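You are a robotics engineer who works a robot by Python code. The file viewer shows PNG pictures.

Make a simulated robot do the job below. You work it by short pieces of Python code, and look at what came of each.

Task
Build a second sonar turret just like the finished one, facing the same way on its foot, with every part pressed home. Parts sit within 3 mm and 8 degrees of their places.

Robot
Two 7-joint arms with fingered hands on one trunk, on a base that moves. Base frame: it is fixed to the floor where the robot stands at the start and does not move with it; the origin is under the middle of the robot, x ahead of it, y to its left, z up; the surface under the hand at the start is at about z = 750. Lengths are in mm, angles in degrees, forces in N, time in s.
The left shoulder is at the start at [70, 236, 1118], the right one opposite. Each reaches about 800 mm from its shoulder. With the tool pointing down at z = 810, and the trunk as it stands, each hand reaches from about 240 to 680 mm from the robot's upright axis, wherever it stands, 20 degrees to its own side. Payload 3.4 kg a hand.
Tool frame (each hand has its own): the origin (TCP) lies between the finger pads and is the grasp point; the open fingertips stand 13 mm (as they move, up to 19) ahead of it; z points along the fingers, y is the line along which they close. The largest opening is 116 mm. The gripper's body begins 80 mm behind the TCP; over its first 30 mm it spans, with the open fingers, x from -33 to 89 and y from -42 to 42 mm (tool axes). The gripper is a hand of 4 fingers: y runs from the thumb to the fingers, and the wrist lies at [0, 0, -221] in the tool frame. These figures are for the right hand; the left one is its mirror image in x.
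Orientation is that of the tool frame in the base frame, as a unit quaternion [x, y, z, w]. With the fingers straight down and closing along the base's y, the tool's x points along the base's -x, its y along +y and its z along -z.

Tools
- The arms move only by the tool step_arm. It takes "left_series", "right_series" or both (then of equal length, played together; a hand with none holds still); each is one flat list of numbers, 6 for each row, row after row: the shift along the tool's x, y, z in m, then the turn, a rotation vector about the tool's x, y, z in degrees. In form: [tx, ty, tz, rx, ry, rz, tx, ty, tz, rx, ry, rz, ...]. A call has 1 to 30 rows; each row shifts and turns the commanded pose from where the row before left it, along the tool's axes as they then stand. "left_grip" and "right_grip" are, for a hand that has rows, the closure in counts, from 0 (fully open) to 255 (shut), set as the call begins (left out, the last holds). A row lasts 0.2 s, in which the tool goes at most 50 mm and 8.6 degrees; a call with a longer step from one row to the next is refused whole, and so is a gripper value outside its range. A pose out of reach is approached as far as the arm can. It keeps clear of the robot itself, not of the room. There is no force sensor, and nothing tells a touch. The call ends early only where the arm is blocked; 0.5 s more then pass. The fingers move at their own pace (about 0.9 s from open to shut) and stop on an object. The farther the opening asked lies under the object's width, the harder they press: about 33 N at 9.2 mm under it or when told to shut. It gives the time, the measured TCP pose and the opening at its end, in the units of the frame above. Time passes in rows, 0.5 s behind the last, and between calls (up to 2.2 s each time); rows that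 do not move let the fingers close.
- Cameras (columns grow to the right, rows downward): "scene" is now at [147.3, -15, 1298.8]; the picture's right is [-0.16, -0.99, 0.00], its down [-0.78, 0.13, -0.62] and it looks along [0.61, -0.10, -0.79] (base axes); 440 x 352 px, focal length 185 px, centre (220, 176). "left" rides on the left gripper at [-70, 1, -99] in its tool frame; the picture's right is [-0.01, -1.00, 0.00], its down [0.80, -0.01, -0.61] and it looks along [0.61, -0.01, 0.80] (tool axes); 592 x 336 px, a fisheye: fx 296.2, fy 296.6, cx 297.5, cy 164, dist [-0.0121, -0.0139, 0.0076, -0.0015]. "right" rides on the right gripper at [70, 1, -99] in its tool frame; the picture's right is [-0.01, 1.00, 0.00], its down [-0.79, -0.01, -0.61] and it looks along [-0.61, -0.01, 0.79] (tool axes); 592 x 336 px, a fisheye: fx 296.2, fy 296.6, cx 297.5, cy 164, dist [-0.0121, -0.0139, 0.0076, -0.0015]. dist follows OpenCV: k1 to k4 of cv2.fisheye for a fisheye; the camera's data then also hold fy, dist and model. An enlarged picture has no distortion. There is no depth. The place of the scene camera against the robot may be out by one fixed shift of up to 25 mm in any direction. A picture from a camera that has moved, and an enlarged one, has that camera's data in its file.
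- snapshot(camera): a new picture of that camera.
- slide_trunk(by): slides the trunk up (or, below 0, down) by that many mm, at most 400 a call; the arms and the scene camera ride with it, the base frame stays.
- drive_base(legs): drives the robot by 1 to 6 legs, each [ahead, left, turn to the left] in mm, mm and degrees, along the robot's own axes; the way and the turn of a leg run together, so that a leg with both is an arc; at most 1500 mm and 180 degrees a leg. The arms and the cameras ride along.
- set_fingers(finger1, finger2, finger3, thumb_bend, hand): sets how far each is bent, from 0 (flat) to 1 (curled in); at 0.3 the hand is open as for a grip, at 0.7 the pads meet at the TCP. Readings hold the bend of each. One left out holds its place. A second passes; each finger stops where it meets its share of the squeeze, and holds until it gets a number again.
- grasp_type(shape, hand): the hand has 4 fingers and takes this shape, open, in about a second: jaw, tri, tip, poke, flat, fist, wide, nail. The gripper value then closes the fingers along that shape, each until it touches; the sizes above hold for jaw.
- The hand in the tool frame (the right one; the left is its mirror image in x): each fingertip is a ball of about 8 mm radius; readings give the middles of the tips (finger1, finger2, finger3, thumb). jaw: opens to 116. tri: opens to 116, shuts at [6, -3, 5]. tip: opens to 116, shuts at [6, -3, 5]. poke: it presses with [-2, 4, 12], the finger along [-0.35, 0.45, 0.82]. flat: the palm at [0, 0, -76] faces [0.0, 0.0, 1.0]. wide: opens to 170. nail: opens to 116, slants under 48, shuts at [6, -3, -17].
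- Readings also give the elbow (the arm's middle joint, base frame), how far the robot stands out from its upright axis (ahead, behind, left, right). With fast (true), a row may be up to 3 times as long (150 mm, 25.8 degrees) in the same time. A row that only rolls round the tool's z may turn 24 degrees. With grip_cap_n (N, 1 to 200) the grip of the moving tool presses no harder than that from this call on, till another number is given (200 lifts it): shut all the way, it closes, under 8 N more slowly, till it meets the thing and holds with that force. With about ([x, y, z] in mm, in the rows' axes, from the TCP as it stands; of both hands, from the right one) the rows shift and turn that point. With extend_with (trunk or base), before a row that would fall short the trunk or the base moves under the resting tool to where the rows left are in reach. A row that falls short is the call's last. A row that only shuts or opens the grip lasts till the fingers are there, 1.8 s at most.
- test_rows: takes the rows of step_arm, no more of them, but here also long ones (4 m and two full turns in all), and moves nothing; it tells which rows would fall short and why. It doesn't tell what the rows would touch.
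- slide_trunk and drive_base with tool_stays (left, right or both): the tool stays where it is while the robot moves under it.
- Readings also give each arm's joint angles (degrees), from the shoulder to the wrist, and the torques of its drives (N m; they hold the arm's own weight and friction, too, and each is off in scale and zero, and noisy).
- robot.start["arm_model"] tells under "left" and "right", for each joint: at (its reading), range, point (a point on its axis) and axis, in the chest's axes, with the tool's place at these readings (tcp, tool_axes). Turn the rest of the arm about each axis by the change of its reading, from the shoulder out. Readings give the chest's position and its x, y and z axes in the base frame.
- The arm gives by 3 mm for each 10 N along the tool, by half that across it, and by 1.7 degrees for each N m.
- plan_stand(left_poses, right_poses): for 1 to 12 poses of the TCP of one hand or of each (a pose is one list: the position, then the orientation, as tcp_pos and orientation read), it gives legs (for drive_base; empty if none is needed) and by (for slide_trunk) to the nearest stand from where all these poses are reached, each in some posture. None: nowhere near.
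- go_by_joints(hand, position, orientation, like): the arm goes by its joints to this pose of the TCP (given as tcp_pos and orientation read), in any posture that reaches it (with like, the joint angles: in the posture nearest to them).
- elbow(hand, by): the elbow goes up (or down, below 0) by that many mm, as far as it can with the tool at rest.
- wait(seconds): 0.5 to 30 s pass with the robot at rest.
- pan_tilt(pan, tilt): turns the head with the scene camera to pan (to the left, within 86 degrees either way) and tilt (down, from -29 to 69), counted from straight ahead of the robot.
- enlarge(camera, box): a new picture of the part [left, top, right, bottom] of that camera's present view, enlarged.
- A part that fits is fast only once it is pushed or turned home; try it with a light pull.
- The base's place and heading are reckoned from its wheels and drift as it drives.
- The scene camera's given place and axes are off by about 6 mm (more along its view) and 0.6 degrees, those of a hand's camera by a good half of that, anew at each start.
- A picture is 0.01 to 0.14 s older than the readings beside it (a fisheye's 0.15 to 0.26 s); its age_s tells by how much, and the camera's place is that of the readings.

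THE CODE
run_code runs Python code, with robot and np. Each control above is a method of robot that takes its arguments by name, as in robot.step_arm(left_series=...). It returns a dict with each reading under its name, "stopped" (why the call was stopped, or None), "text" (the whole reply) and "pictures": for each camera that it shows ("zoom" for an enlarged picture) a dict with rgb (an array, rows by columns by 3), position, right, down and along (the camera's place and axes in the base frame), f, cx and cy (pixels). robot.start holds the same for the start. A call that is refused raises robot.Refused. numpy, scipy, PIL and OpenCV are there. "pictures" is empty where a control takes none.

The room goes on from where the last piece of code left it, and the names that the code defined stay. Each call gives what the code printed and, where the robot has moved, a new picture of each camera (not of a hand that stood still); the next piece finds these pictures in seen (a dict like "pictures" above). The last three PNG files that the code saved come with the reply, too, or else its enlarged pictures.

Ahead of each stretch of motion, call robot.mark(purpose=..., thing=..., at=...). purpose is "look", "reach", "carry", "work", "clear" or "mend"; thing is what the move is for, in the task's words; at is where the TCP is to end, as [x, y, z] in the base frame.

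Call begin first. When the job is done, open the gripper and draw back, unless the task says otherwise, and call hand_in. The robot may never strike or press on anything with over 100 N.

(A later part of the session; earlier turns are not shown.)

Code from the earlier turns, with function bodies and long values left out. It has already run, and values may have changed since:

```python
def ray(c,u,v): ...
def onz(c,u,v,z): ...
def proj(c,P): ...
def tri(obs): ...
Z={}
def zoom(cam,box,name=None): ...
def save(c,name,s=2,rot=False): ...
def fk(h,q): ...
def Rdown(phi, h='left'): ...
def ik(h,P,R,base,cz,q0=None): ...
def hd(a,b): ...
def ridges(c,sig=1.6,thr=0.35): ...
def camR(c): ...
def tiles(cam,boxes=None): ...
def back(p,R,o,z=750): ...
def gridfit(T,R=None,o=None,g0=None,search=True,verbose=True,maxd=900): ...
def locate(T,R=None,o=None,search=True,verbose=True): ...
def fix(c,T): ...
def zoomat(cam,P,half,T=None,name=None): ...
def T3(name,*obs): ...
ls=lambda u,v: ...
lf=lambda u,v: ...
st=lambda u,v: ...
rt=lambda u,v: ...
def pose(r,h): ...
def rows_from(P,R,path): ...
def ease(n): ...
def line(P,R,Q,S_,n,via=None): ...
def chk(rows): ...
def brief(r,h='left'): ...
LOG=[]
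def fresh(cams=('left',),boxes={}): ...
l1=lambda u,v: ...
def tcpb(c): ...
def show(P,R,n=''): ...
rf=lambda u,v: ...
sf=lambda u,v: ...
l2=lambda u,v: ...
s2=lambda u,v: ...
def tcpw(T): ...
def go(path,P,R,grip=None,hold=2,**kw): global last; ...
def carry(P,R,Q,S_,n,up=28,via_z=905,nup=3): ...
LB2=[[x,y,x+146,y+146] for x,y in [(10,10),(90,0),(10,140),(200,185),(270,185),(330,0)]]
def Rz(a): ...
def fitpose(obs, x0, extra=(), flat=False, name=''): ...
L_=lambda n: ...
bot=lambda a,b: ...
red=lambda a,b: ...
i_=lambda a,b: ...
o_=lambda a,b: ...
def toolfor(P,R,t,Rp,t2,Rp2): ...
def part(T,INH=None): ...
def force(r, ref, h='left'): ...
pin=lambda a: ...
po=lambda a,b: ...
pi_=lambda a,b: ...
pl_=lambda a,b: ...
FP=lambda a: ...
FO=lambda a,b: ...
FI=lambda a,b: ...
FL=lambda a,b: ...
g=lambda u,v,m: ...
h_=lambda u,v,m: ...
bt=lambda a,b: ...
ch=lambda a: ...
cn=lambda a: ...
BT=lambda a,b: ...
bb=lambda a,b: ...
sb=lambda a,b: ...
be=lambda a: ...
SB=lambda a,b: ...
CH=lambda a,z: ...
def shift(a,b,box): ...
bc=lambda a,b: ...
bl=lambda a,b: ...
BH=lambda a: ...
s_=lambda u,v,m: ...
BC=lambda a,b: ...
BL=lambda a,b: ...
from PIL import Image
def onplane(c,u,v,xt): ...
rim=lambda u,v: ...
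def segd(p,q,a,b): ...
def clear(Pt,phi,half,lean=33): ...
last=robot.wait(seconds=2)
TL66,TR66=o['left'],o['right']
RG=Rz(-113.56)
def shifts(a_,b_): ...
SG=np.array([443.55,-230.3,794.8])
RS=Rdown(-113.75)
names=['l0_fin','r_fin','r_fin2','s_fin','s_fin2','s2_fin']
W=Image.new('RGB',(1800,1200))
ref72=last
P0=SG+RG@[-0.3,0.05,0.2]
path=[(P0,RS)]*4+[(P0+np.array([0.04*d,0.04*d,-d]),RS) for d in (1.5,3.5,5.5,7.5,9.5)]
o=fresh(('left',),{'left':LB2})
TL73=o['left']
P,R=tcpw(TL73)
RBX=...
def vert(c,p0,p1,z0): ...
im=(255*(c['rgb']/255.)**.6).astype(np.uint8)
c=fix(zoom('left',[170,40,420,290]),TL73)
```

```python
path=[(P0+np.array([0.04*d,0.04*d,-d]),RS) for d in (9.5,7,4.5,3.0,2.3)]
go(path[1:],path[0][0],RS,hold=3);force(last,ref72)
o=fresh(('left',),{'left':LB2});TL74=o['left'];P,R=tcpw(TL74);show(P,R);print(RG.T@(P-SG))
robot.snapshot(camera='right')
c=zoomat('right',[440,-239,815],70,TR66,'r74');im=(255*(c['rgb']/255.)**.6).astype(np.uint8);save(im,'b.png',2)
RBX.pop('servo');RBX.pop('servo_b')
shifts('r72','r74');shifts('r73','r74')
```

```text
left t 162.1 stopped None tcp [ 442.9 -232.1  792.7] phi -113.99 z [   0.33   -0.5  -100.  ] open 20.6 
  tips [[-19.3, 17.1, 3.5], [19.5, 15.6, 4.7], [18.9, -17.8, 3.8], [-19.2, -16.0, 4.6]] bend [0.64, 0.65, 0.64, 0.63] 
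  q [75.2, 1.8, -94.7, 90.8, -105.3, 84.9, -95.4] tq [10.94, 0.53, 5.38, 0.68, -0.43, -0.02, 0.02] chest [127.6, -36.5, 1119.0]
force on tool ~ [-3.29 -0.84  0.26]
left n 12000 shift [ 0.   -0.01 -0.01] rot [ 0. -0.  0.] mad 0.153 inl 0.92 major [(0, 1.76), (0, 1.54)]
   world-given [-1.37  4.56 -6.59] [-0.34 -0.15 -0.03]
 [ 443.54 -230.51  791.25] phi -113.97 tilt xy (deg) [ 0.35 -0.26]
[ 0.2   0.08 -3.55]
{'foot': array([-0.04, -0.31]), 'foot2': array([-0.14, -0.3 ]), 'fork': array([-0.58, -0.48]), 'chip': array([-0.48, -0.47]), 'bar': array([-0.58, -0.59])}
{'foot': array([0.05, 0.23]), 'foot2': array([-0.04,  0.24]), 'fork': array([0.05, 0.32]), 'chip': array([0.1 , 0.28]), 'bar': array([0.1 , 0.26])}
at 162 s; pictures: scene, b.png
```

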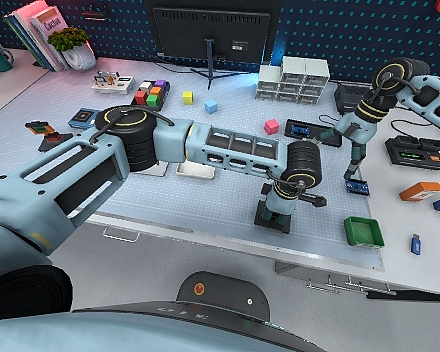

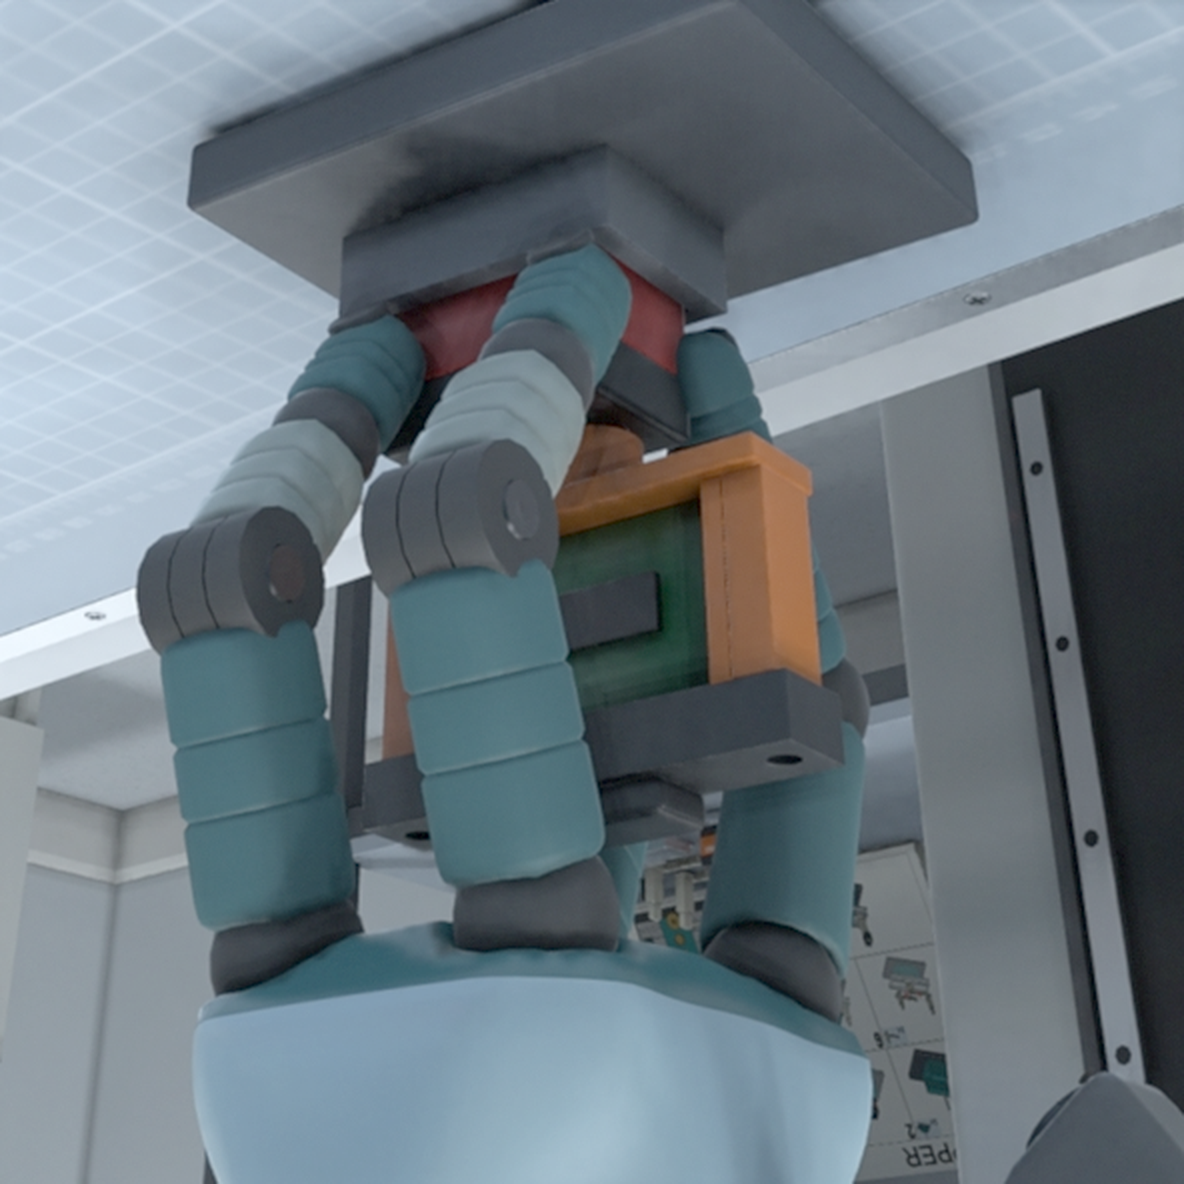

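```python
go([(P+[-0.15,0,0.8],R),(P+[-0.3,0,1.6],R)],P,R,hold=3);force(last,ref72)
o=fresh(('left',),{'left':LB2});TL75=o['left'];P,R=tcpw(TL75);show(P,R);print(RG.T@(P-SG))
robot.snapshot(camera='right')
c=zoomat('right',[440,-239,815],70,TR66,'r75');im=(255*(c['rgb']/255.)**.6).astype(np.uint8);save(im,'b.png',2)
shifts('r74','r75')
```

```text
left t 164.0 stopped None tcp [ 442.6 -233.   792.2] phi -113.99 z [   0.33   -0.5  -100.  ] open 20.6 
  tips [[-19.3, 17.1, 3.5], [19.5, 15.6, 4.7], [18.9, -17.8, 3.8], [-19.2, -16.0, 4.6]] bend [0.64, 0.65, 0.64, 0.63] 
  q [75.3, 2.0, -94.7, 91.4, -105.3, 85.0, -95.0] tq [13.38, -1.85, 8.02, 2.04, 0.15, 0.12, -0.02] chest [129.3, -37.1, 1119.4]
force on tool ~ [-0.61 -1.06 -9.6 ]
left n 12000 shift [-0.01 -0.04  0.  ] rot [ 0. -0.  0.] mad 0.149 inl 0.93 major [(0, 1.77), (0, 1.63)]
   world-given [-3.17  3.42 -5.99] [-0.29 -0.14 -0.06]
 [ 443.41 -230.22  791.56] phi -113.95 tilt xy (deg) [ 0.35 -0.24]
[-0.02 -0.16 -3.24]
{'foot': array([0.05, 0.51]), 'foot2': array([0.14, 0.46]), 'fork': array([0.13, 0.49]), 'chip': array([0.2, 0.6]), 'bar': array([0.16, 0.66])}
at 164 s; pictures: scene, b.png
```

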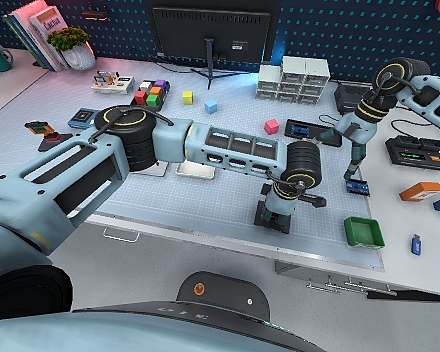

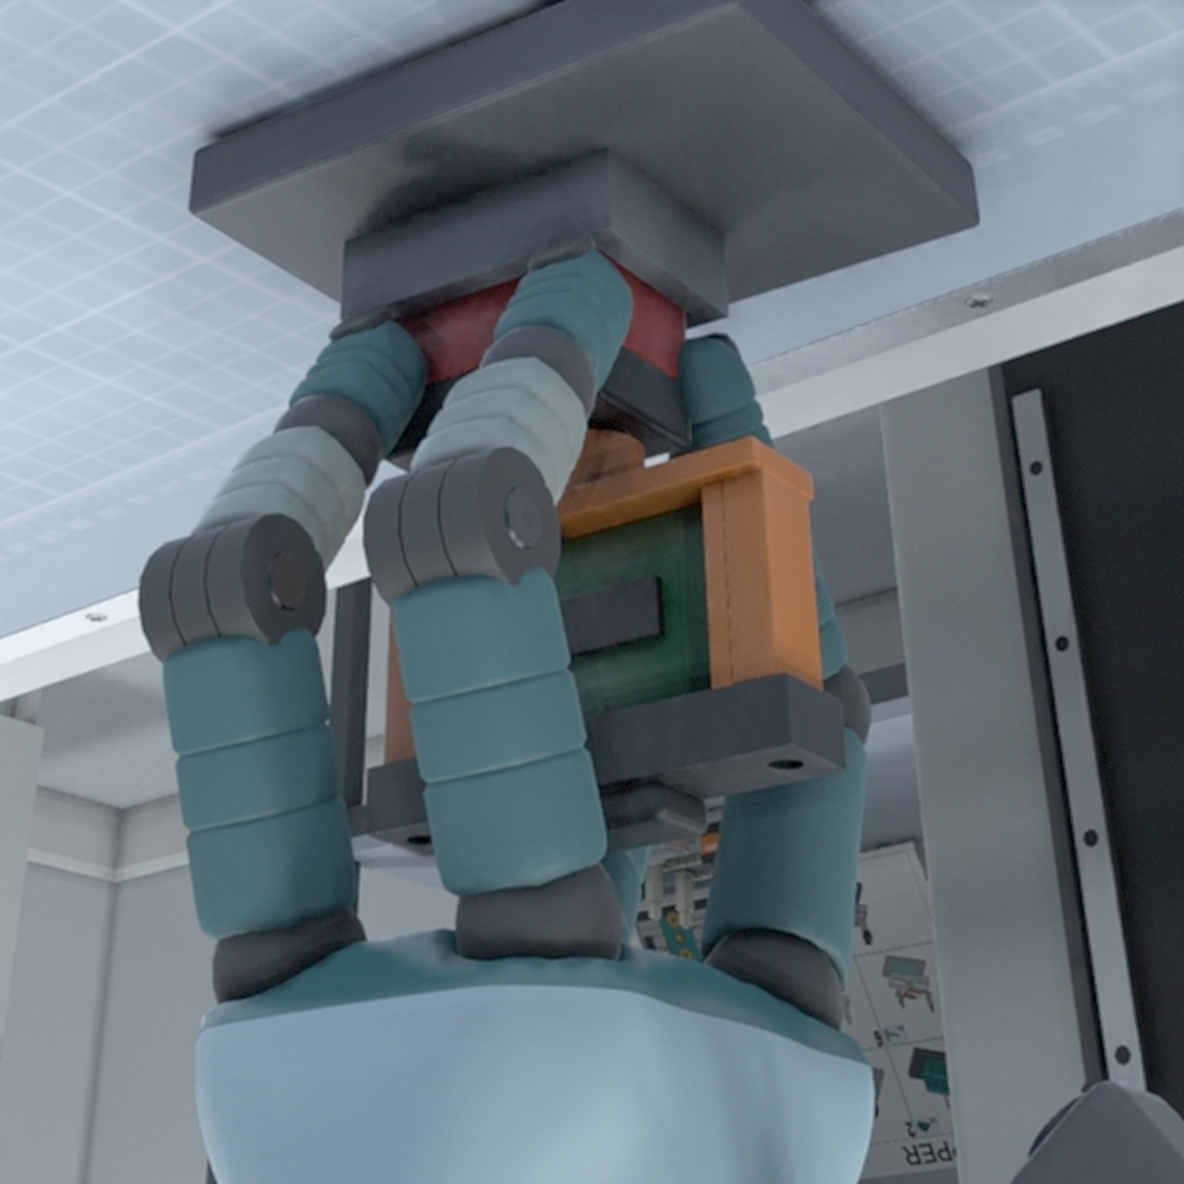

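```python
go([(P+[0.1,0,-1.2],R),(P+[0.2,0,-2.3],R)],P,R,hold=1);force(last,ref72)
names=['l1_servo','l4','l9','l10','l11','r13','l14','l15','l34','l35','l36','s35']
W=Image.new('RGB',(2000,1500))
for k,n in enumerate(names):
    i=Image.fromarray((255*(Z[n]['rgb']/255.)**.7).astype(np.uint8));i=i.resize((500,int(500*i.height/i.width)),Image.LANCZOS);W.paste(i,((k%4)*500,(k//4)*500))
W.save('a.png')
names=['r46','r46a','r47','r48','r49','r50','r51','r52','l44','l45','r45','r44']
W=Image.new('RGB',(2000,1500))
for k,n in enumerate(names):
    i=Image.fromarray((255*(Z[n]['rgb']/255.)**.7).astype(np.uint8));i=i.resize((500,int(500*i.height/i.width)),Image.LANCZOS)
    W.paste(i.rotate(180) if n[0]=='r' else i,((k%4)*500,(k//4)*500))
W.save('b.png')
```

```text
left t 164.9 stopped None tcp [ 442.6 -233.   792. ] phi -113.99 z [   0.33   -0.5  -100.  ] open 20.9 
  tips [[-19.3, 17.1, 3.5], [19.5, 15.6, 4.7], [18.9, -17.8, 3.8], [-19.2, -16.0, 4.6]] bend [0.64, 0.65, 0.64, 0.63] 
  q [75.3, 1.9, -94.7, 91.0, -105.3, 84.9, -95.2] tq [12.02, -0.23, 6.8, 1.19, -0.32, -0.16, -0.08] chest [127.2, -35.4, 1120.1]
force on tool ~ [-2.61 -0.37 -3.89]
at 165 s; pictures: scene, a.png, b.png
```

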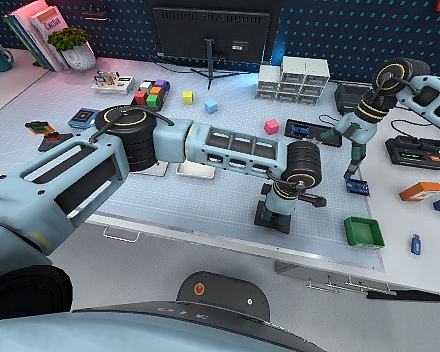

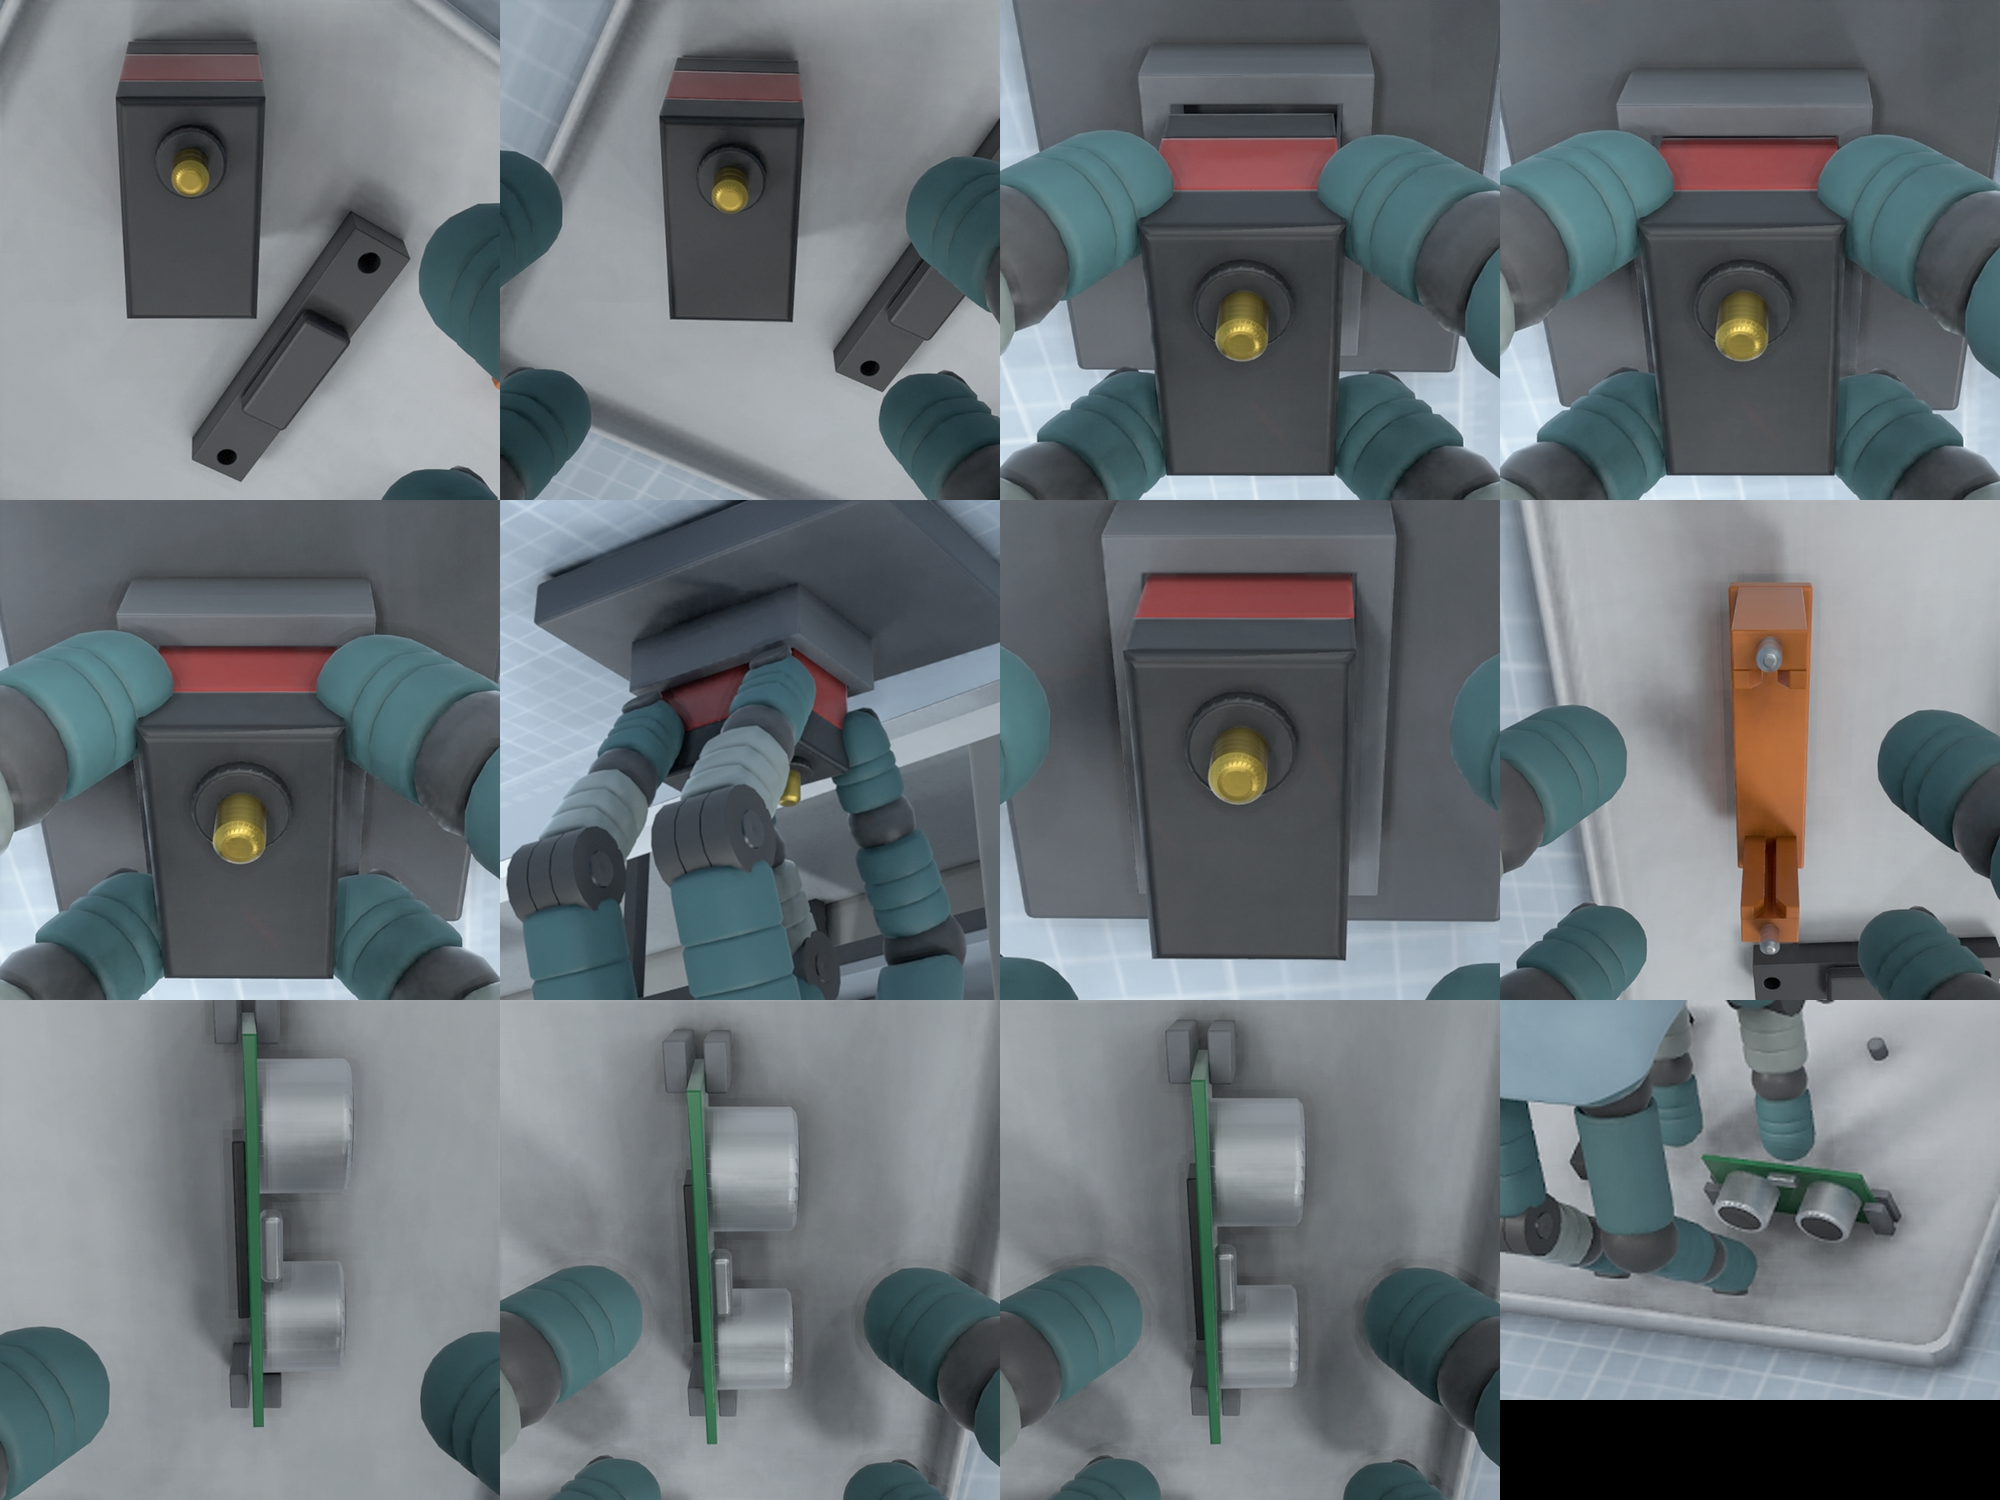

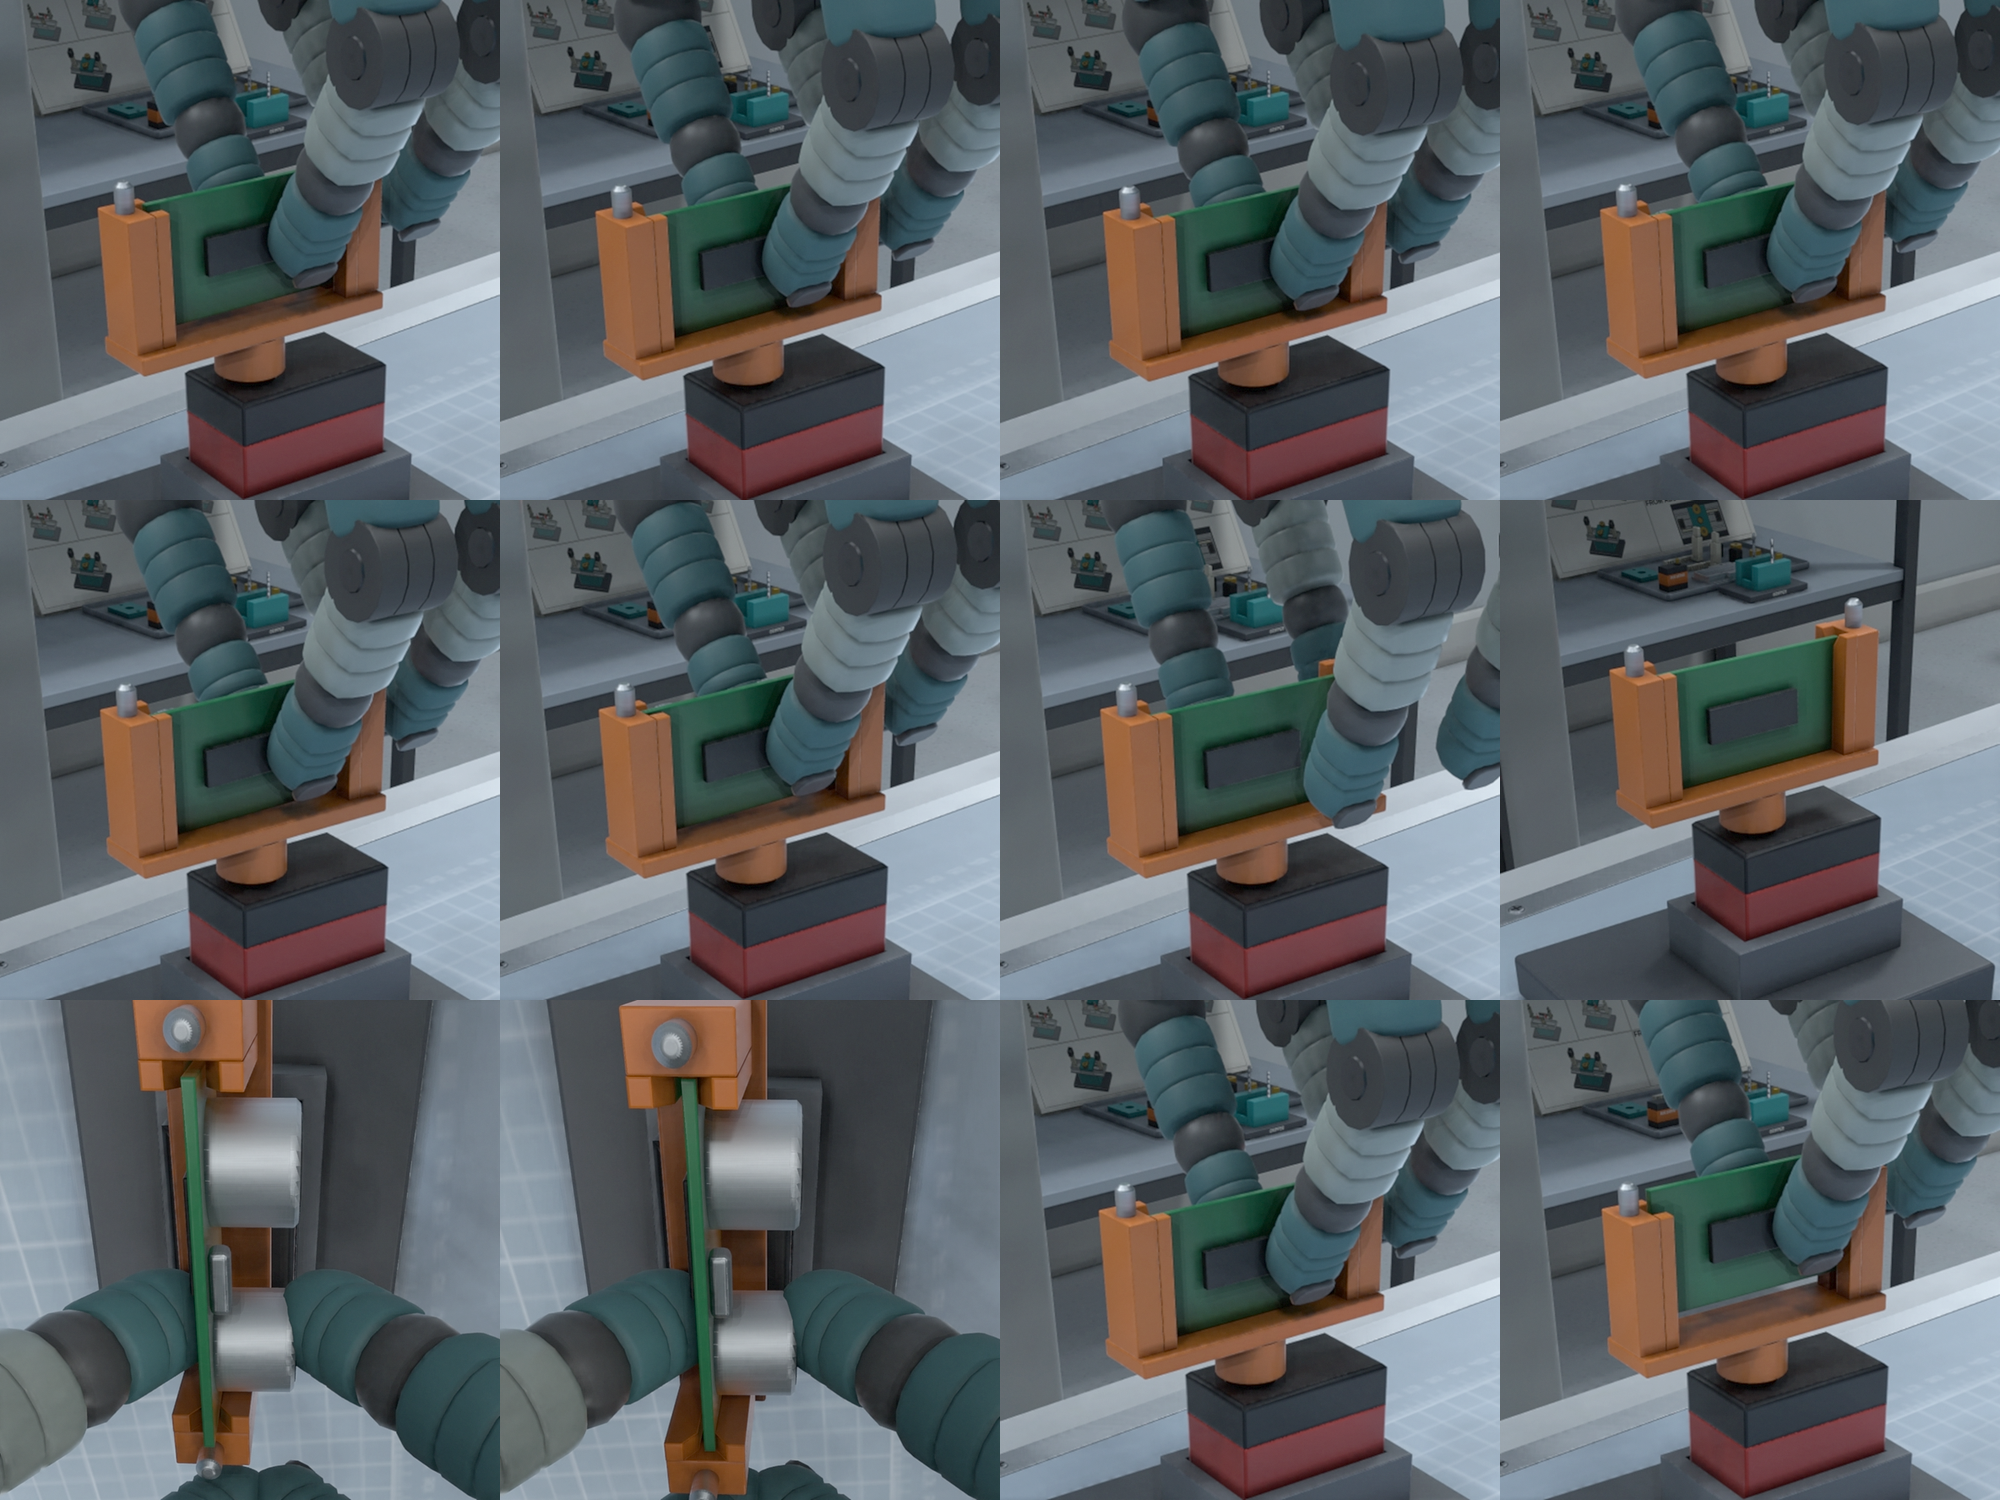

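```python
c=Z['r66']
def onl(c,u,v,l0,t0=np.array([439.95,-239.27,0])):
    o,d=ray(c,u,v);n=RG[:,1];s=((t0+n*l0-o)@n)/(d@n);return RG.T@(o+s*d-t0)
print([onl(c,u/2,v/2,2.7).round(1) for u,v in ((472,346),(672,297),(676,377),(475,424))])
FC=np.array([439.85,-239.2,0])
Q=FC+RG@[-19,0,832.0];RS2=Rdown(-113.6)
robot.mark(purpose='reach',thing='sonar board',at=[float(x) for x in Q.round()])
P,R=tcpw(TL75);P=P+[0,0,0.3]
path=[(P+[0,0,-0.7],R)]*2+line(P,R,Q,RS2,7,via=[P+[0,0,20]])
go(path,P,R,grip=165,grip_cap_n=32)
ref76=last
o=fresh(('left',),{'left':LB2});TL76=o['left'];P,R=tcpw(TL76);show(P,R);print(RG.T@(P-FC))
c=fix(zoom('left',[170,0,420,250]),TL76);Z['l76']=c
save((255*(c['rgb']/255.)**.7).astype(np.uint8),'a.png',2)
robot.snapshot(camera='right')
c=zoomat('right',[440,-239,815],70,TR66,'r76');im=(255*(c['rgb']/255.)**.6).astype(np.uint8);save(im,'b.png',2)
shifts('r75','r76')
```

```text
[array([-11.3,   2.7, 824. ]), array([ 12.7,   2.7, 824.2]), array([ 12.8,   2.7, 832. ]), array([-10.8,   2.7, 831.9])]
left t 168.8 stopped None tcp [ 447.1 -223.8  831.5] phi -113.25 z [  -0.67   -0.44 -100.  ] open 42.8 
  tips [[-19.8, 29.0, 3.8], [19.4, 28.5, 3.4], [18.4, -29.2, 3.4], [-18.7, -28.7, 3.8]] bend [0.56, 0.56, 0.56, 0.55] 
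  q [78.7, 4.2, -91.1, 94.8, -101.4, 88.6, -94.3] tq [10.87, -1.19, 5.74, 1.21, 0.02, -0.09, 0.01] chest [127.4, -35.4, 1120.0]
left n 12000 shift [-0.    0.02  0.03] rot [-0.  0. -0.] mad 0.155 inl 0.93 major [(0, 1.72), (0, 1.55)]
   world-given [-3.55  5.31 -4.6 ] [-0.39 -0.15  0.  ]
 [ 447.31 -222.14  831.05] phi -113.40 tilt xy (deg) [-0.15 -0.19]
[-18.62   0.02 831.05]
{'foot': array([-0.25,  0.21]), 'foot2': array([-0.28, -0.01]), 'fork': array([-0.27,  0.25]), 'chip': array([-0.35, -0.04]), 'bar': array([-0.49, -0.05])}
at 169 s; pictures: scene, left, a.png, b.png
```

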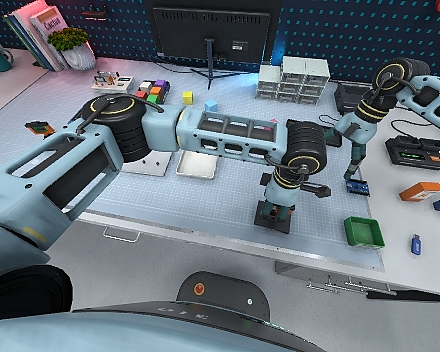

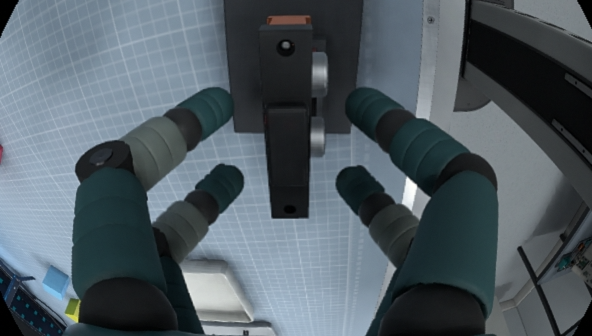

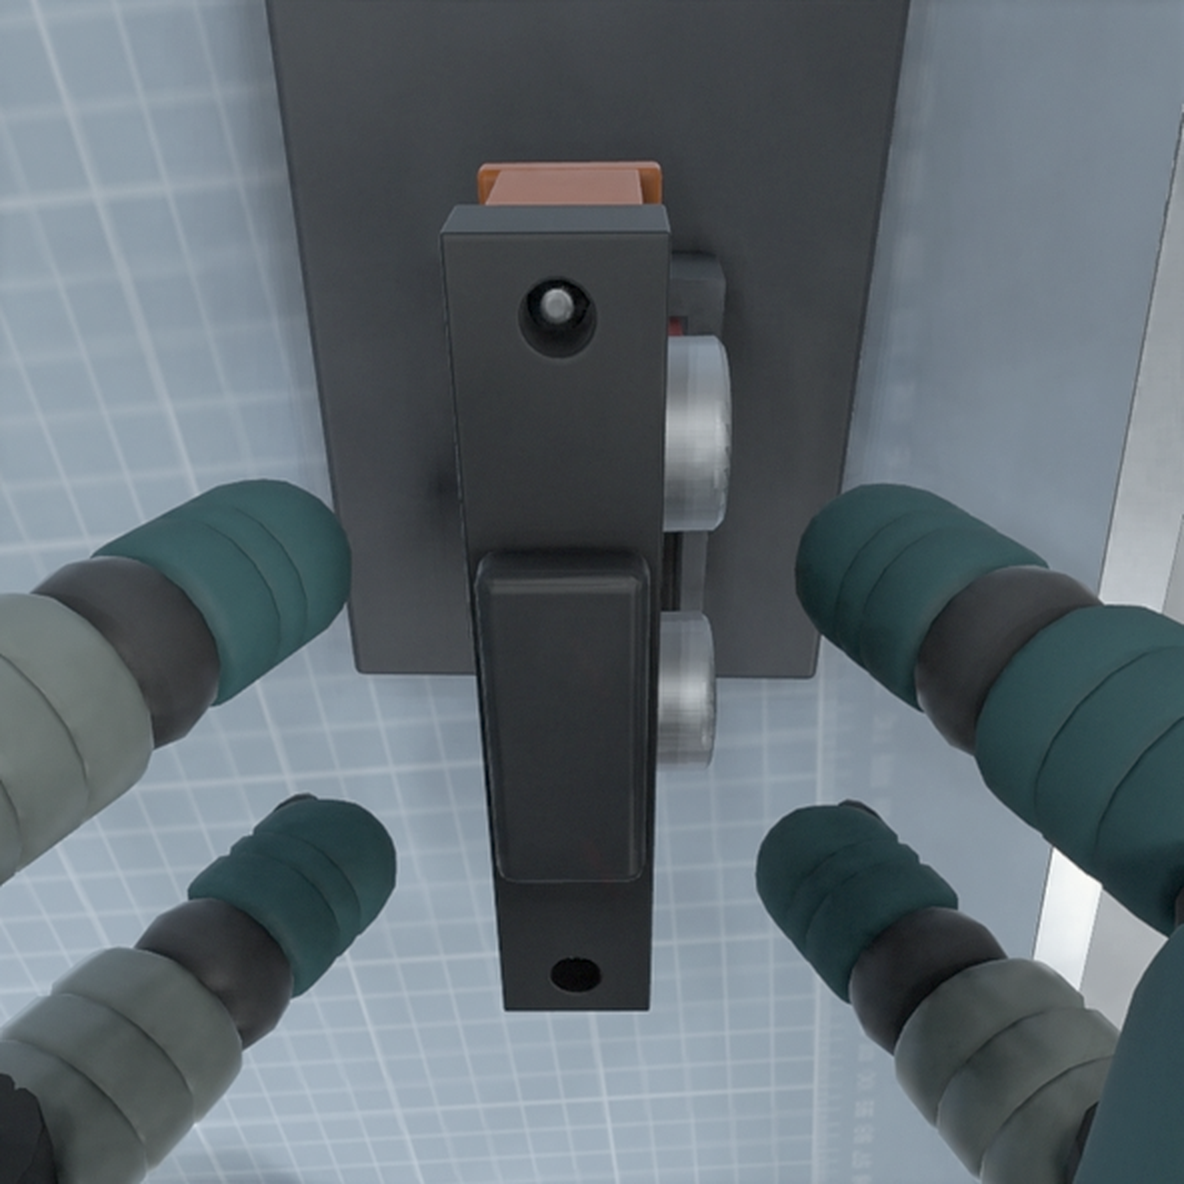

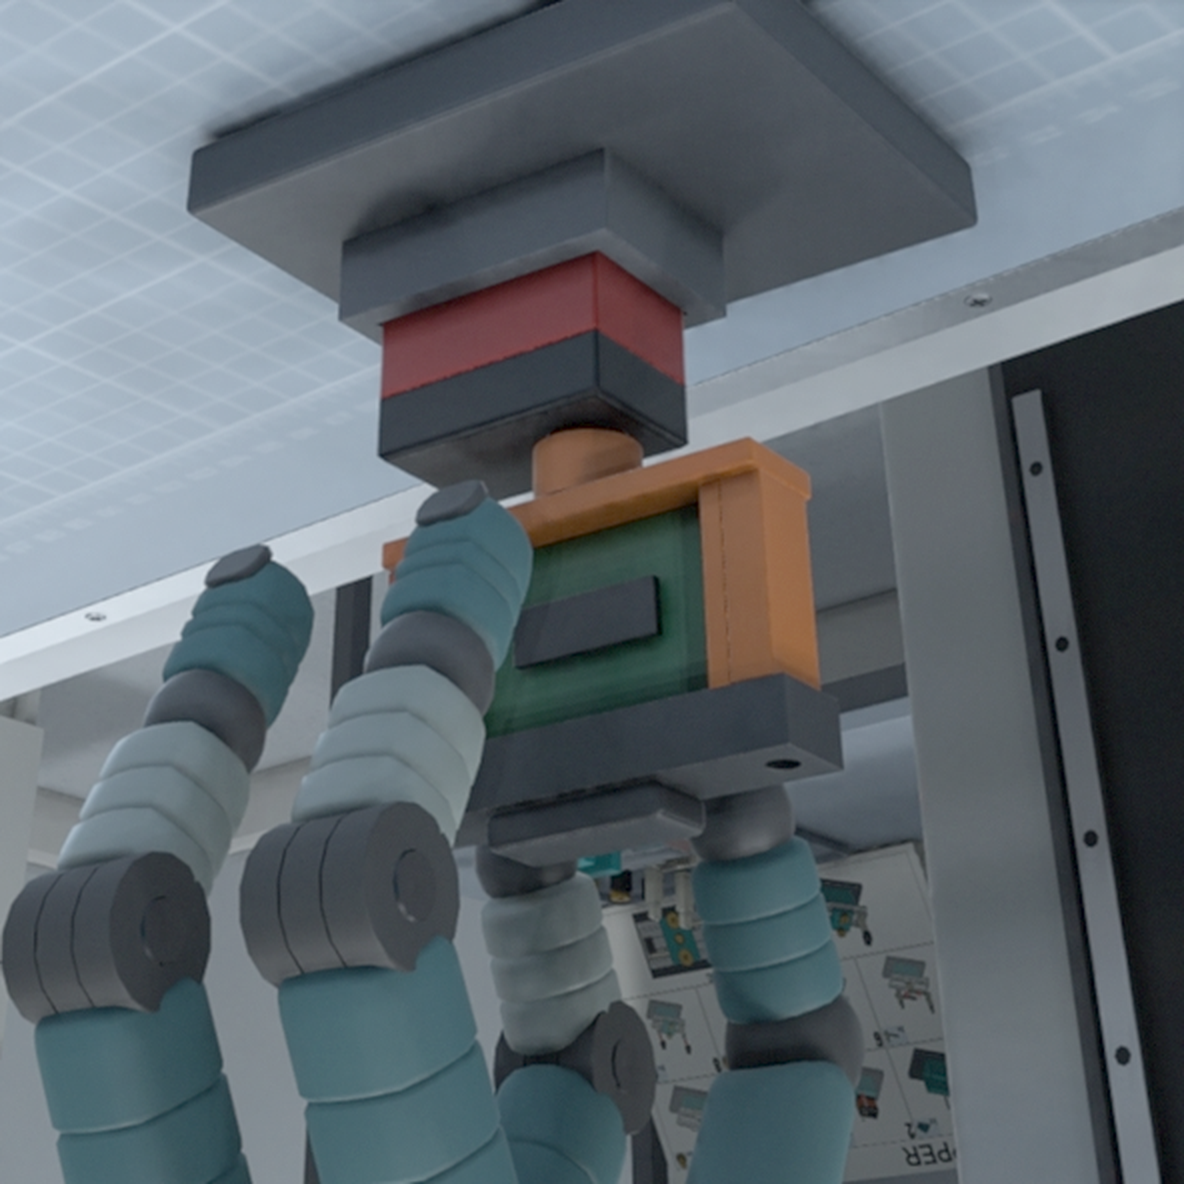

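```python
robot.mark(purpose='work',thing='sonar board, press it home',at=[447,-222,830])
go([(P+RG@[0.3,-0.8,2.0],R)],P,R,hold=1)
ref76=last
last=robot.set_fingers(finger1=0.8,thumb_bend=0.8,hand='left');brief(last);force(last,ref76)
o=fresh(('left',),{'left':LB2});TL77=o['left'];P,R=tcpw(TL77);show(P,R);print(RG.T@(P-FC))
c=fix(zoom('left',[170,0,420,250]),TL77);Z['l77']=c
save((255*(c['rgb']/255.)**.7).astype(np.uint8),'a.png',2)
robot.snapshot(camera='right')
c=zoomat('right',[440,-239,815],70,TR66,'r77');im=(255*(c['rgb']/255.)**.6).astype(np.uint8);save(im,'b.png',2)
RBX['servo']=(570,300,690,420);RBX['chip']=(636,560,680,645)
shifts('r76','r77')
```

```text
left t 169.4 stopped None tcp [ 446.7 -223.3  833.1] phi -113.41 z [  -0.67   -0.44 -100.  ] open 42.8 
  tips [[-19.8, 29.0, 3.8], [19.4, 28.5, 3.4], [18.4, -29.2, 3.4], [-18.7, -28.7, 3.8]] bend [0.56, 0.56, 0.56, 0.55] 
  q [78.7, 4.1, -91.0, 94.9, -101.3, 88.8, -94.2] tq [11.27, -0.7, 6.42, 1.71, 0.15, 0.02, 0.02] chest [127.4, -35.5, 1120.0]
left t 170.6 stopped None tcp [ 445.5 -224.1  834.1] phi -113.41 z [  -0.67   -0.44 -100.  ] open 0.1 
  tips [[-19.2, 18.0, 3.7], [19.4, 28.5, 3.4], [18.4, -29.2, 3.4], [-18.0, 4.9, -3.3]] bend [0.63, 0.56, 0.56, 0.82] 
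  q [78.7, 4.1, -91.0, 94.9, -101.3, 88.8, -94.2] tq [12.04, -0.25, 6.53, 0.49, -0.39, -0.05, 0.05] chest [127.2, -35.5, 1120.0]
force on tool ~ [-2.71  2.05  0.9 ]
left n 12000 shift [ 0.    0.03 -0.02] rot [-0. -0. -0.] mad 0.153 inl 0.93 major [(0, 1.69), (0, 1.62)]
   world-given [-1.51  5.04 -4.51] [-0.29 -0.16 -0.11]
 [ 445.94 -221.93  831.95] phi -113.48 tilt xy (deg) [-0.15 -0.17]
[-18.27  -1.32 831.95]
{'foot': array([-0.61,  0.86]), 'foot2': array([0.  , 1.55]), 'fork': array([-3.15,  0.35]), 'chip': array([-5.13, -0.35]), 'bar': array([-6.48, -1.94]), 'servo': array([-1.44,  0.38])}
at 171 s; pictures: scene, left, a.png, b.png
```

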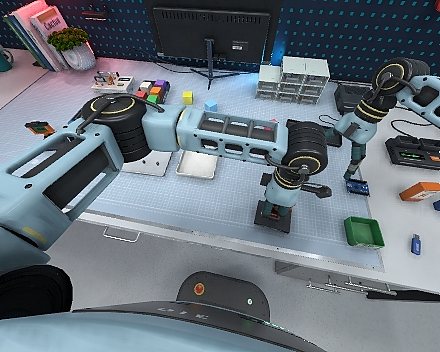

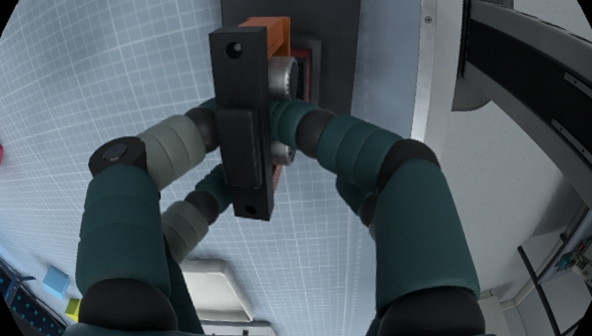

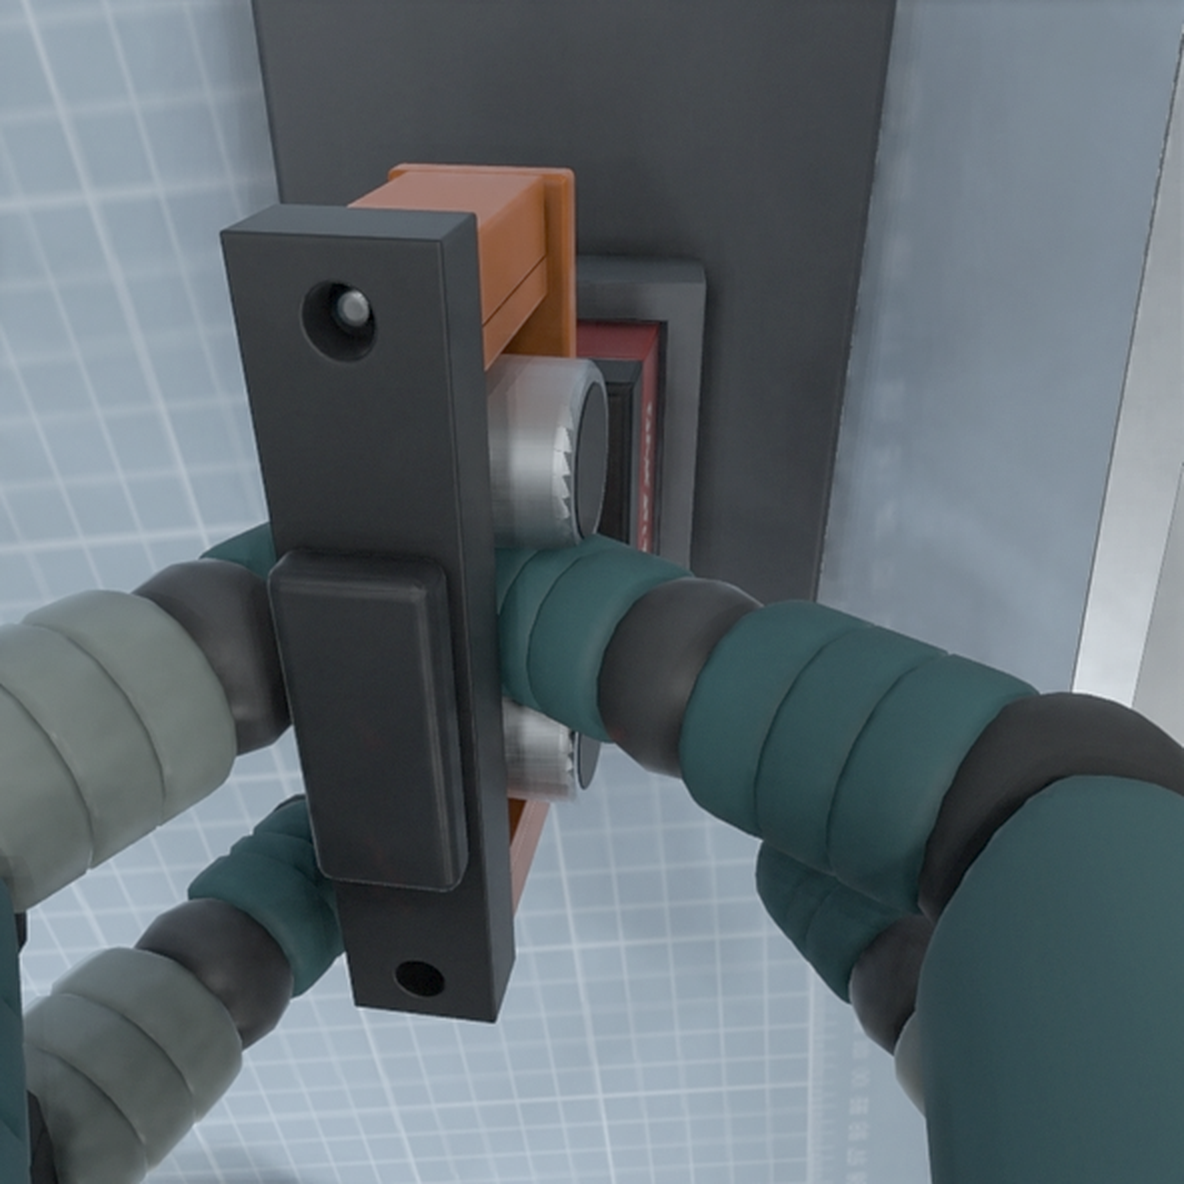

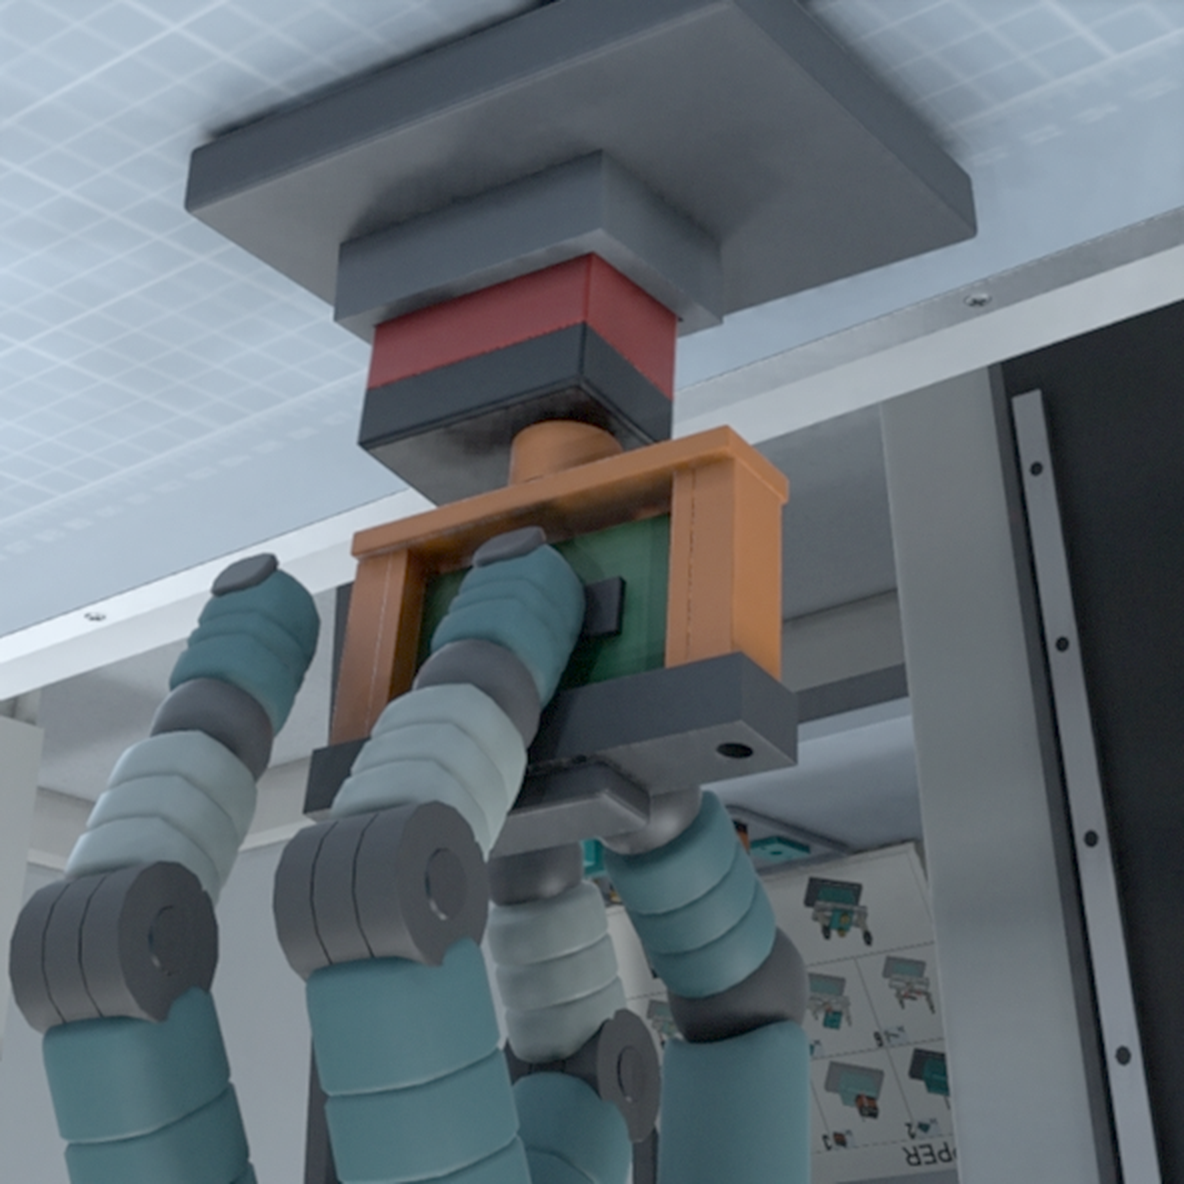

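```python
L=L_('l77');RR=L_('r77')
ob=[L(339,320,BH(1)),L(420,979,BH(-1)),L(222,234,BC(1,1)),L(441,241,BC(1,-1)),L(355,1005,BC(-1,1)),L(495,1022,BC(-1,-1)),L(275,205,BL(1,1)),L(476,213,BL(1,-1)),L(514,962,BL(-1,-1)),
    RR(735,750,BH(1)),RR(738,652,BL(1,1)),RR(798,696,BL(1,-1)),RR(795,763,BC(1,-1))]
tb77,Rb77=fitpose(ob,[450,-244,842,-113.3],name='bar')
print('bar in fork axes',RG.T@(tb77-FC),'lean (a,l)',np.degrees(RG.T@Rb77[:,2])[:2])
for k,t_ in zip(('f1','f2','f3','th'),last['left_fingertips']):
    X=P+R@np.array(t_);print(k,'world',RG.T@(X-FC),'in stack',Rb77.T@(X-tb77)+[0,0,842.5])
```

```text
bar pos [ 449.99 -243.5   844.04] yaw -113.57 up xy(deg) [ 7.66 -3.5 ] extra [] 
   err [0.12 0.05 0.12 0.06 0.12 0.12 0.18 0.12 0.18 0.21 0.35 0.16 0.32]
bar in fork axes [ -0.11  11.01 844.04] lean (a,l) [0.15 8.42]
f1 world [  0.92  16.7  828.3 ] in stack [  1.07   7.94 827.77]
f2 world [-37.69  27.15 828.44] in stack [-37.55  18.26 829.35]
f3 world [-36.61 -30.55 828.52] in stack [-36.45 -38.83 820.95]
th world [ -0.29   3.61 835.31] in stack [ -0.15  -6.04 832.78]
at 171 s; pictures: none, as the robot has not moved
```

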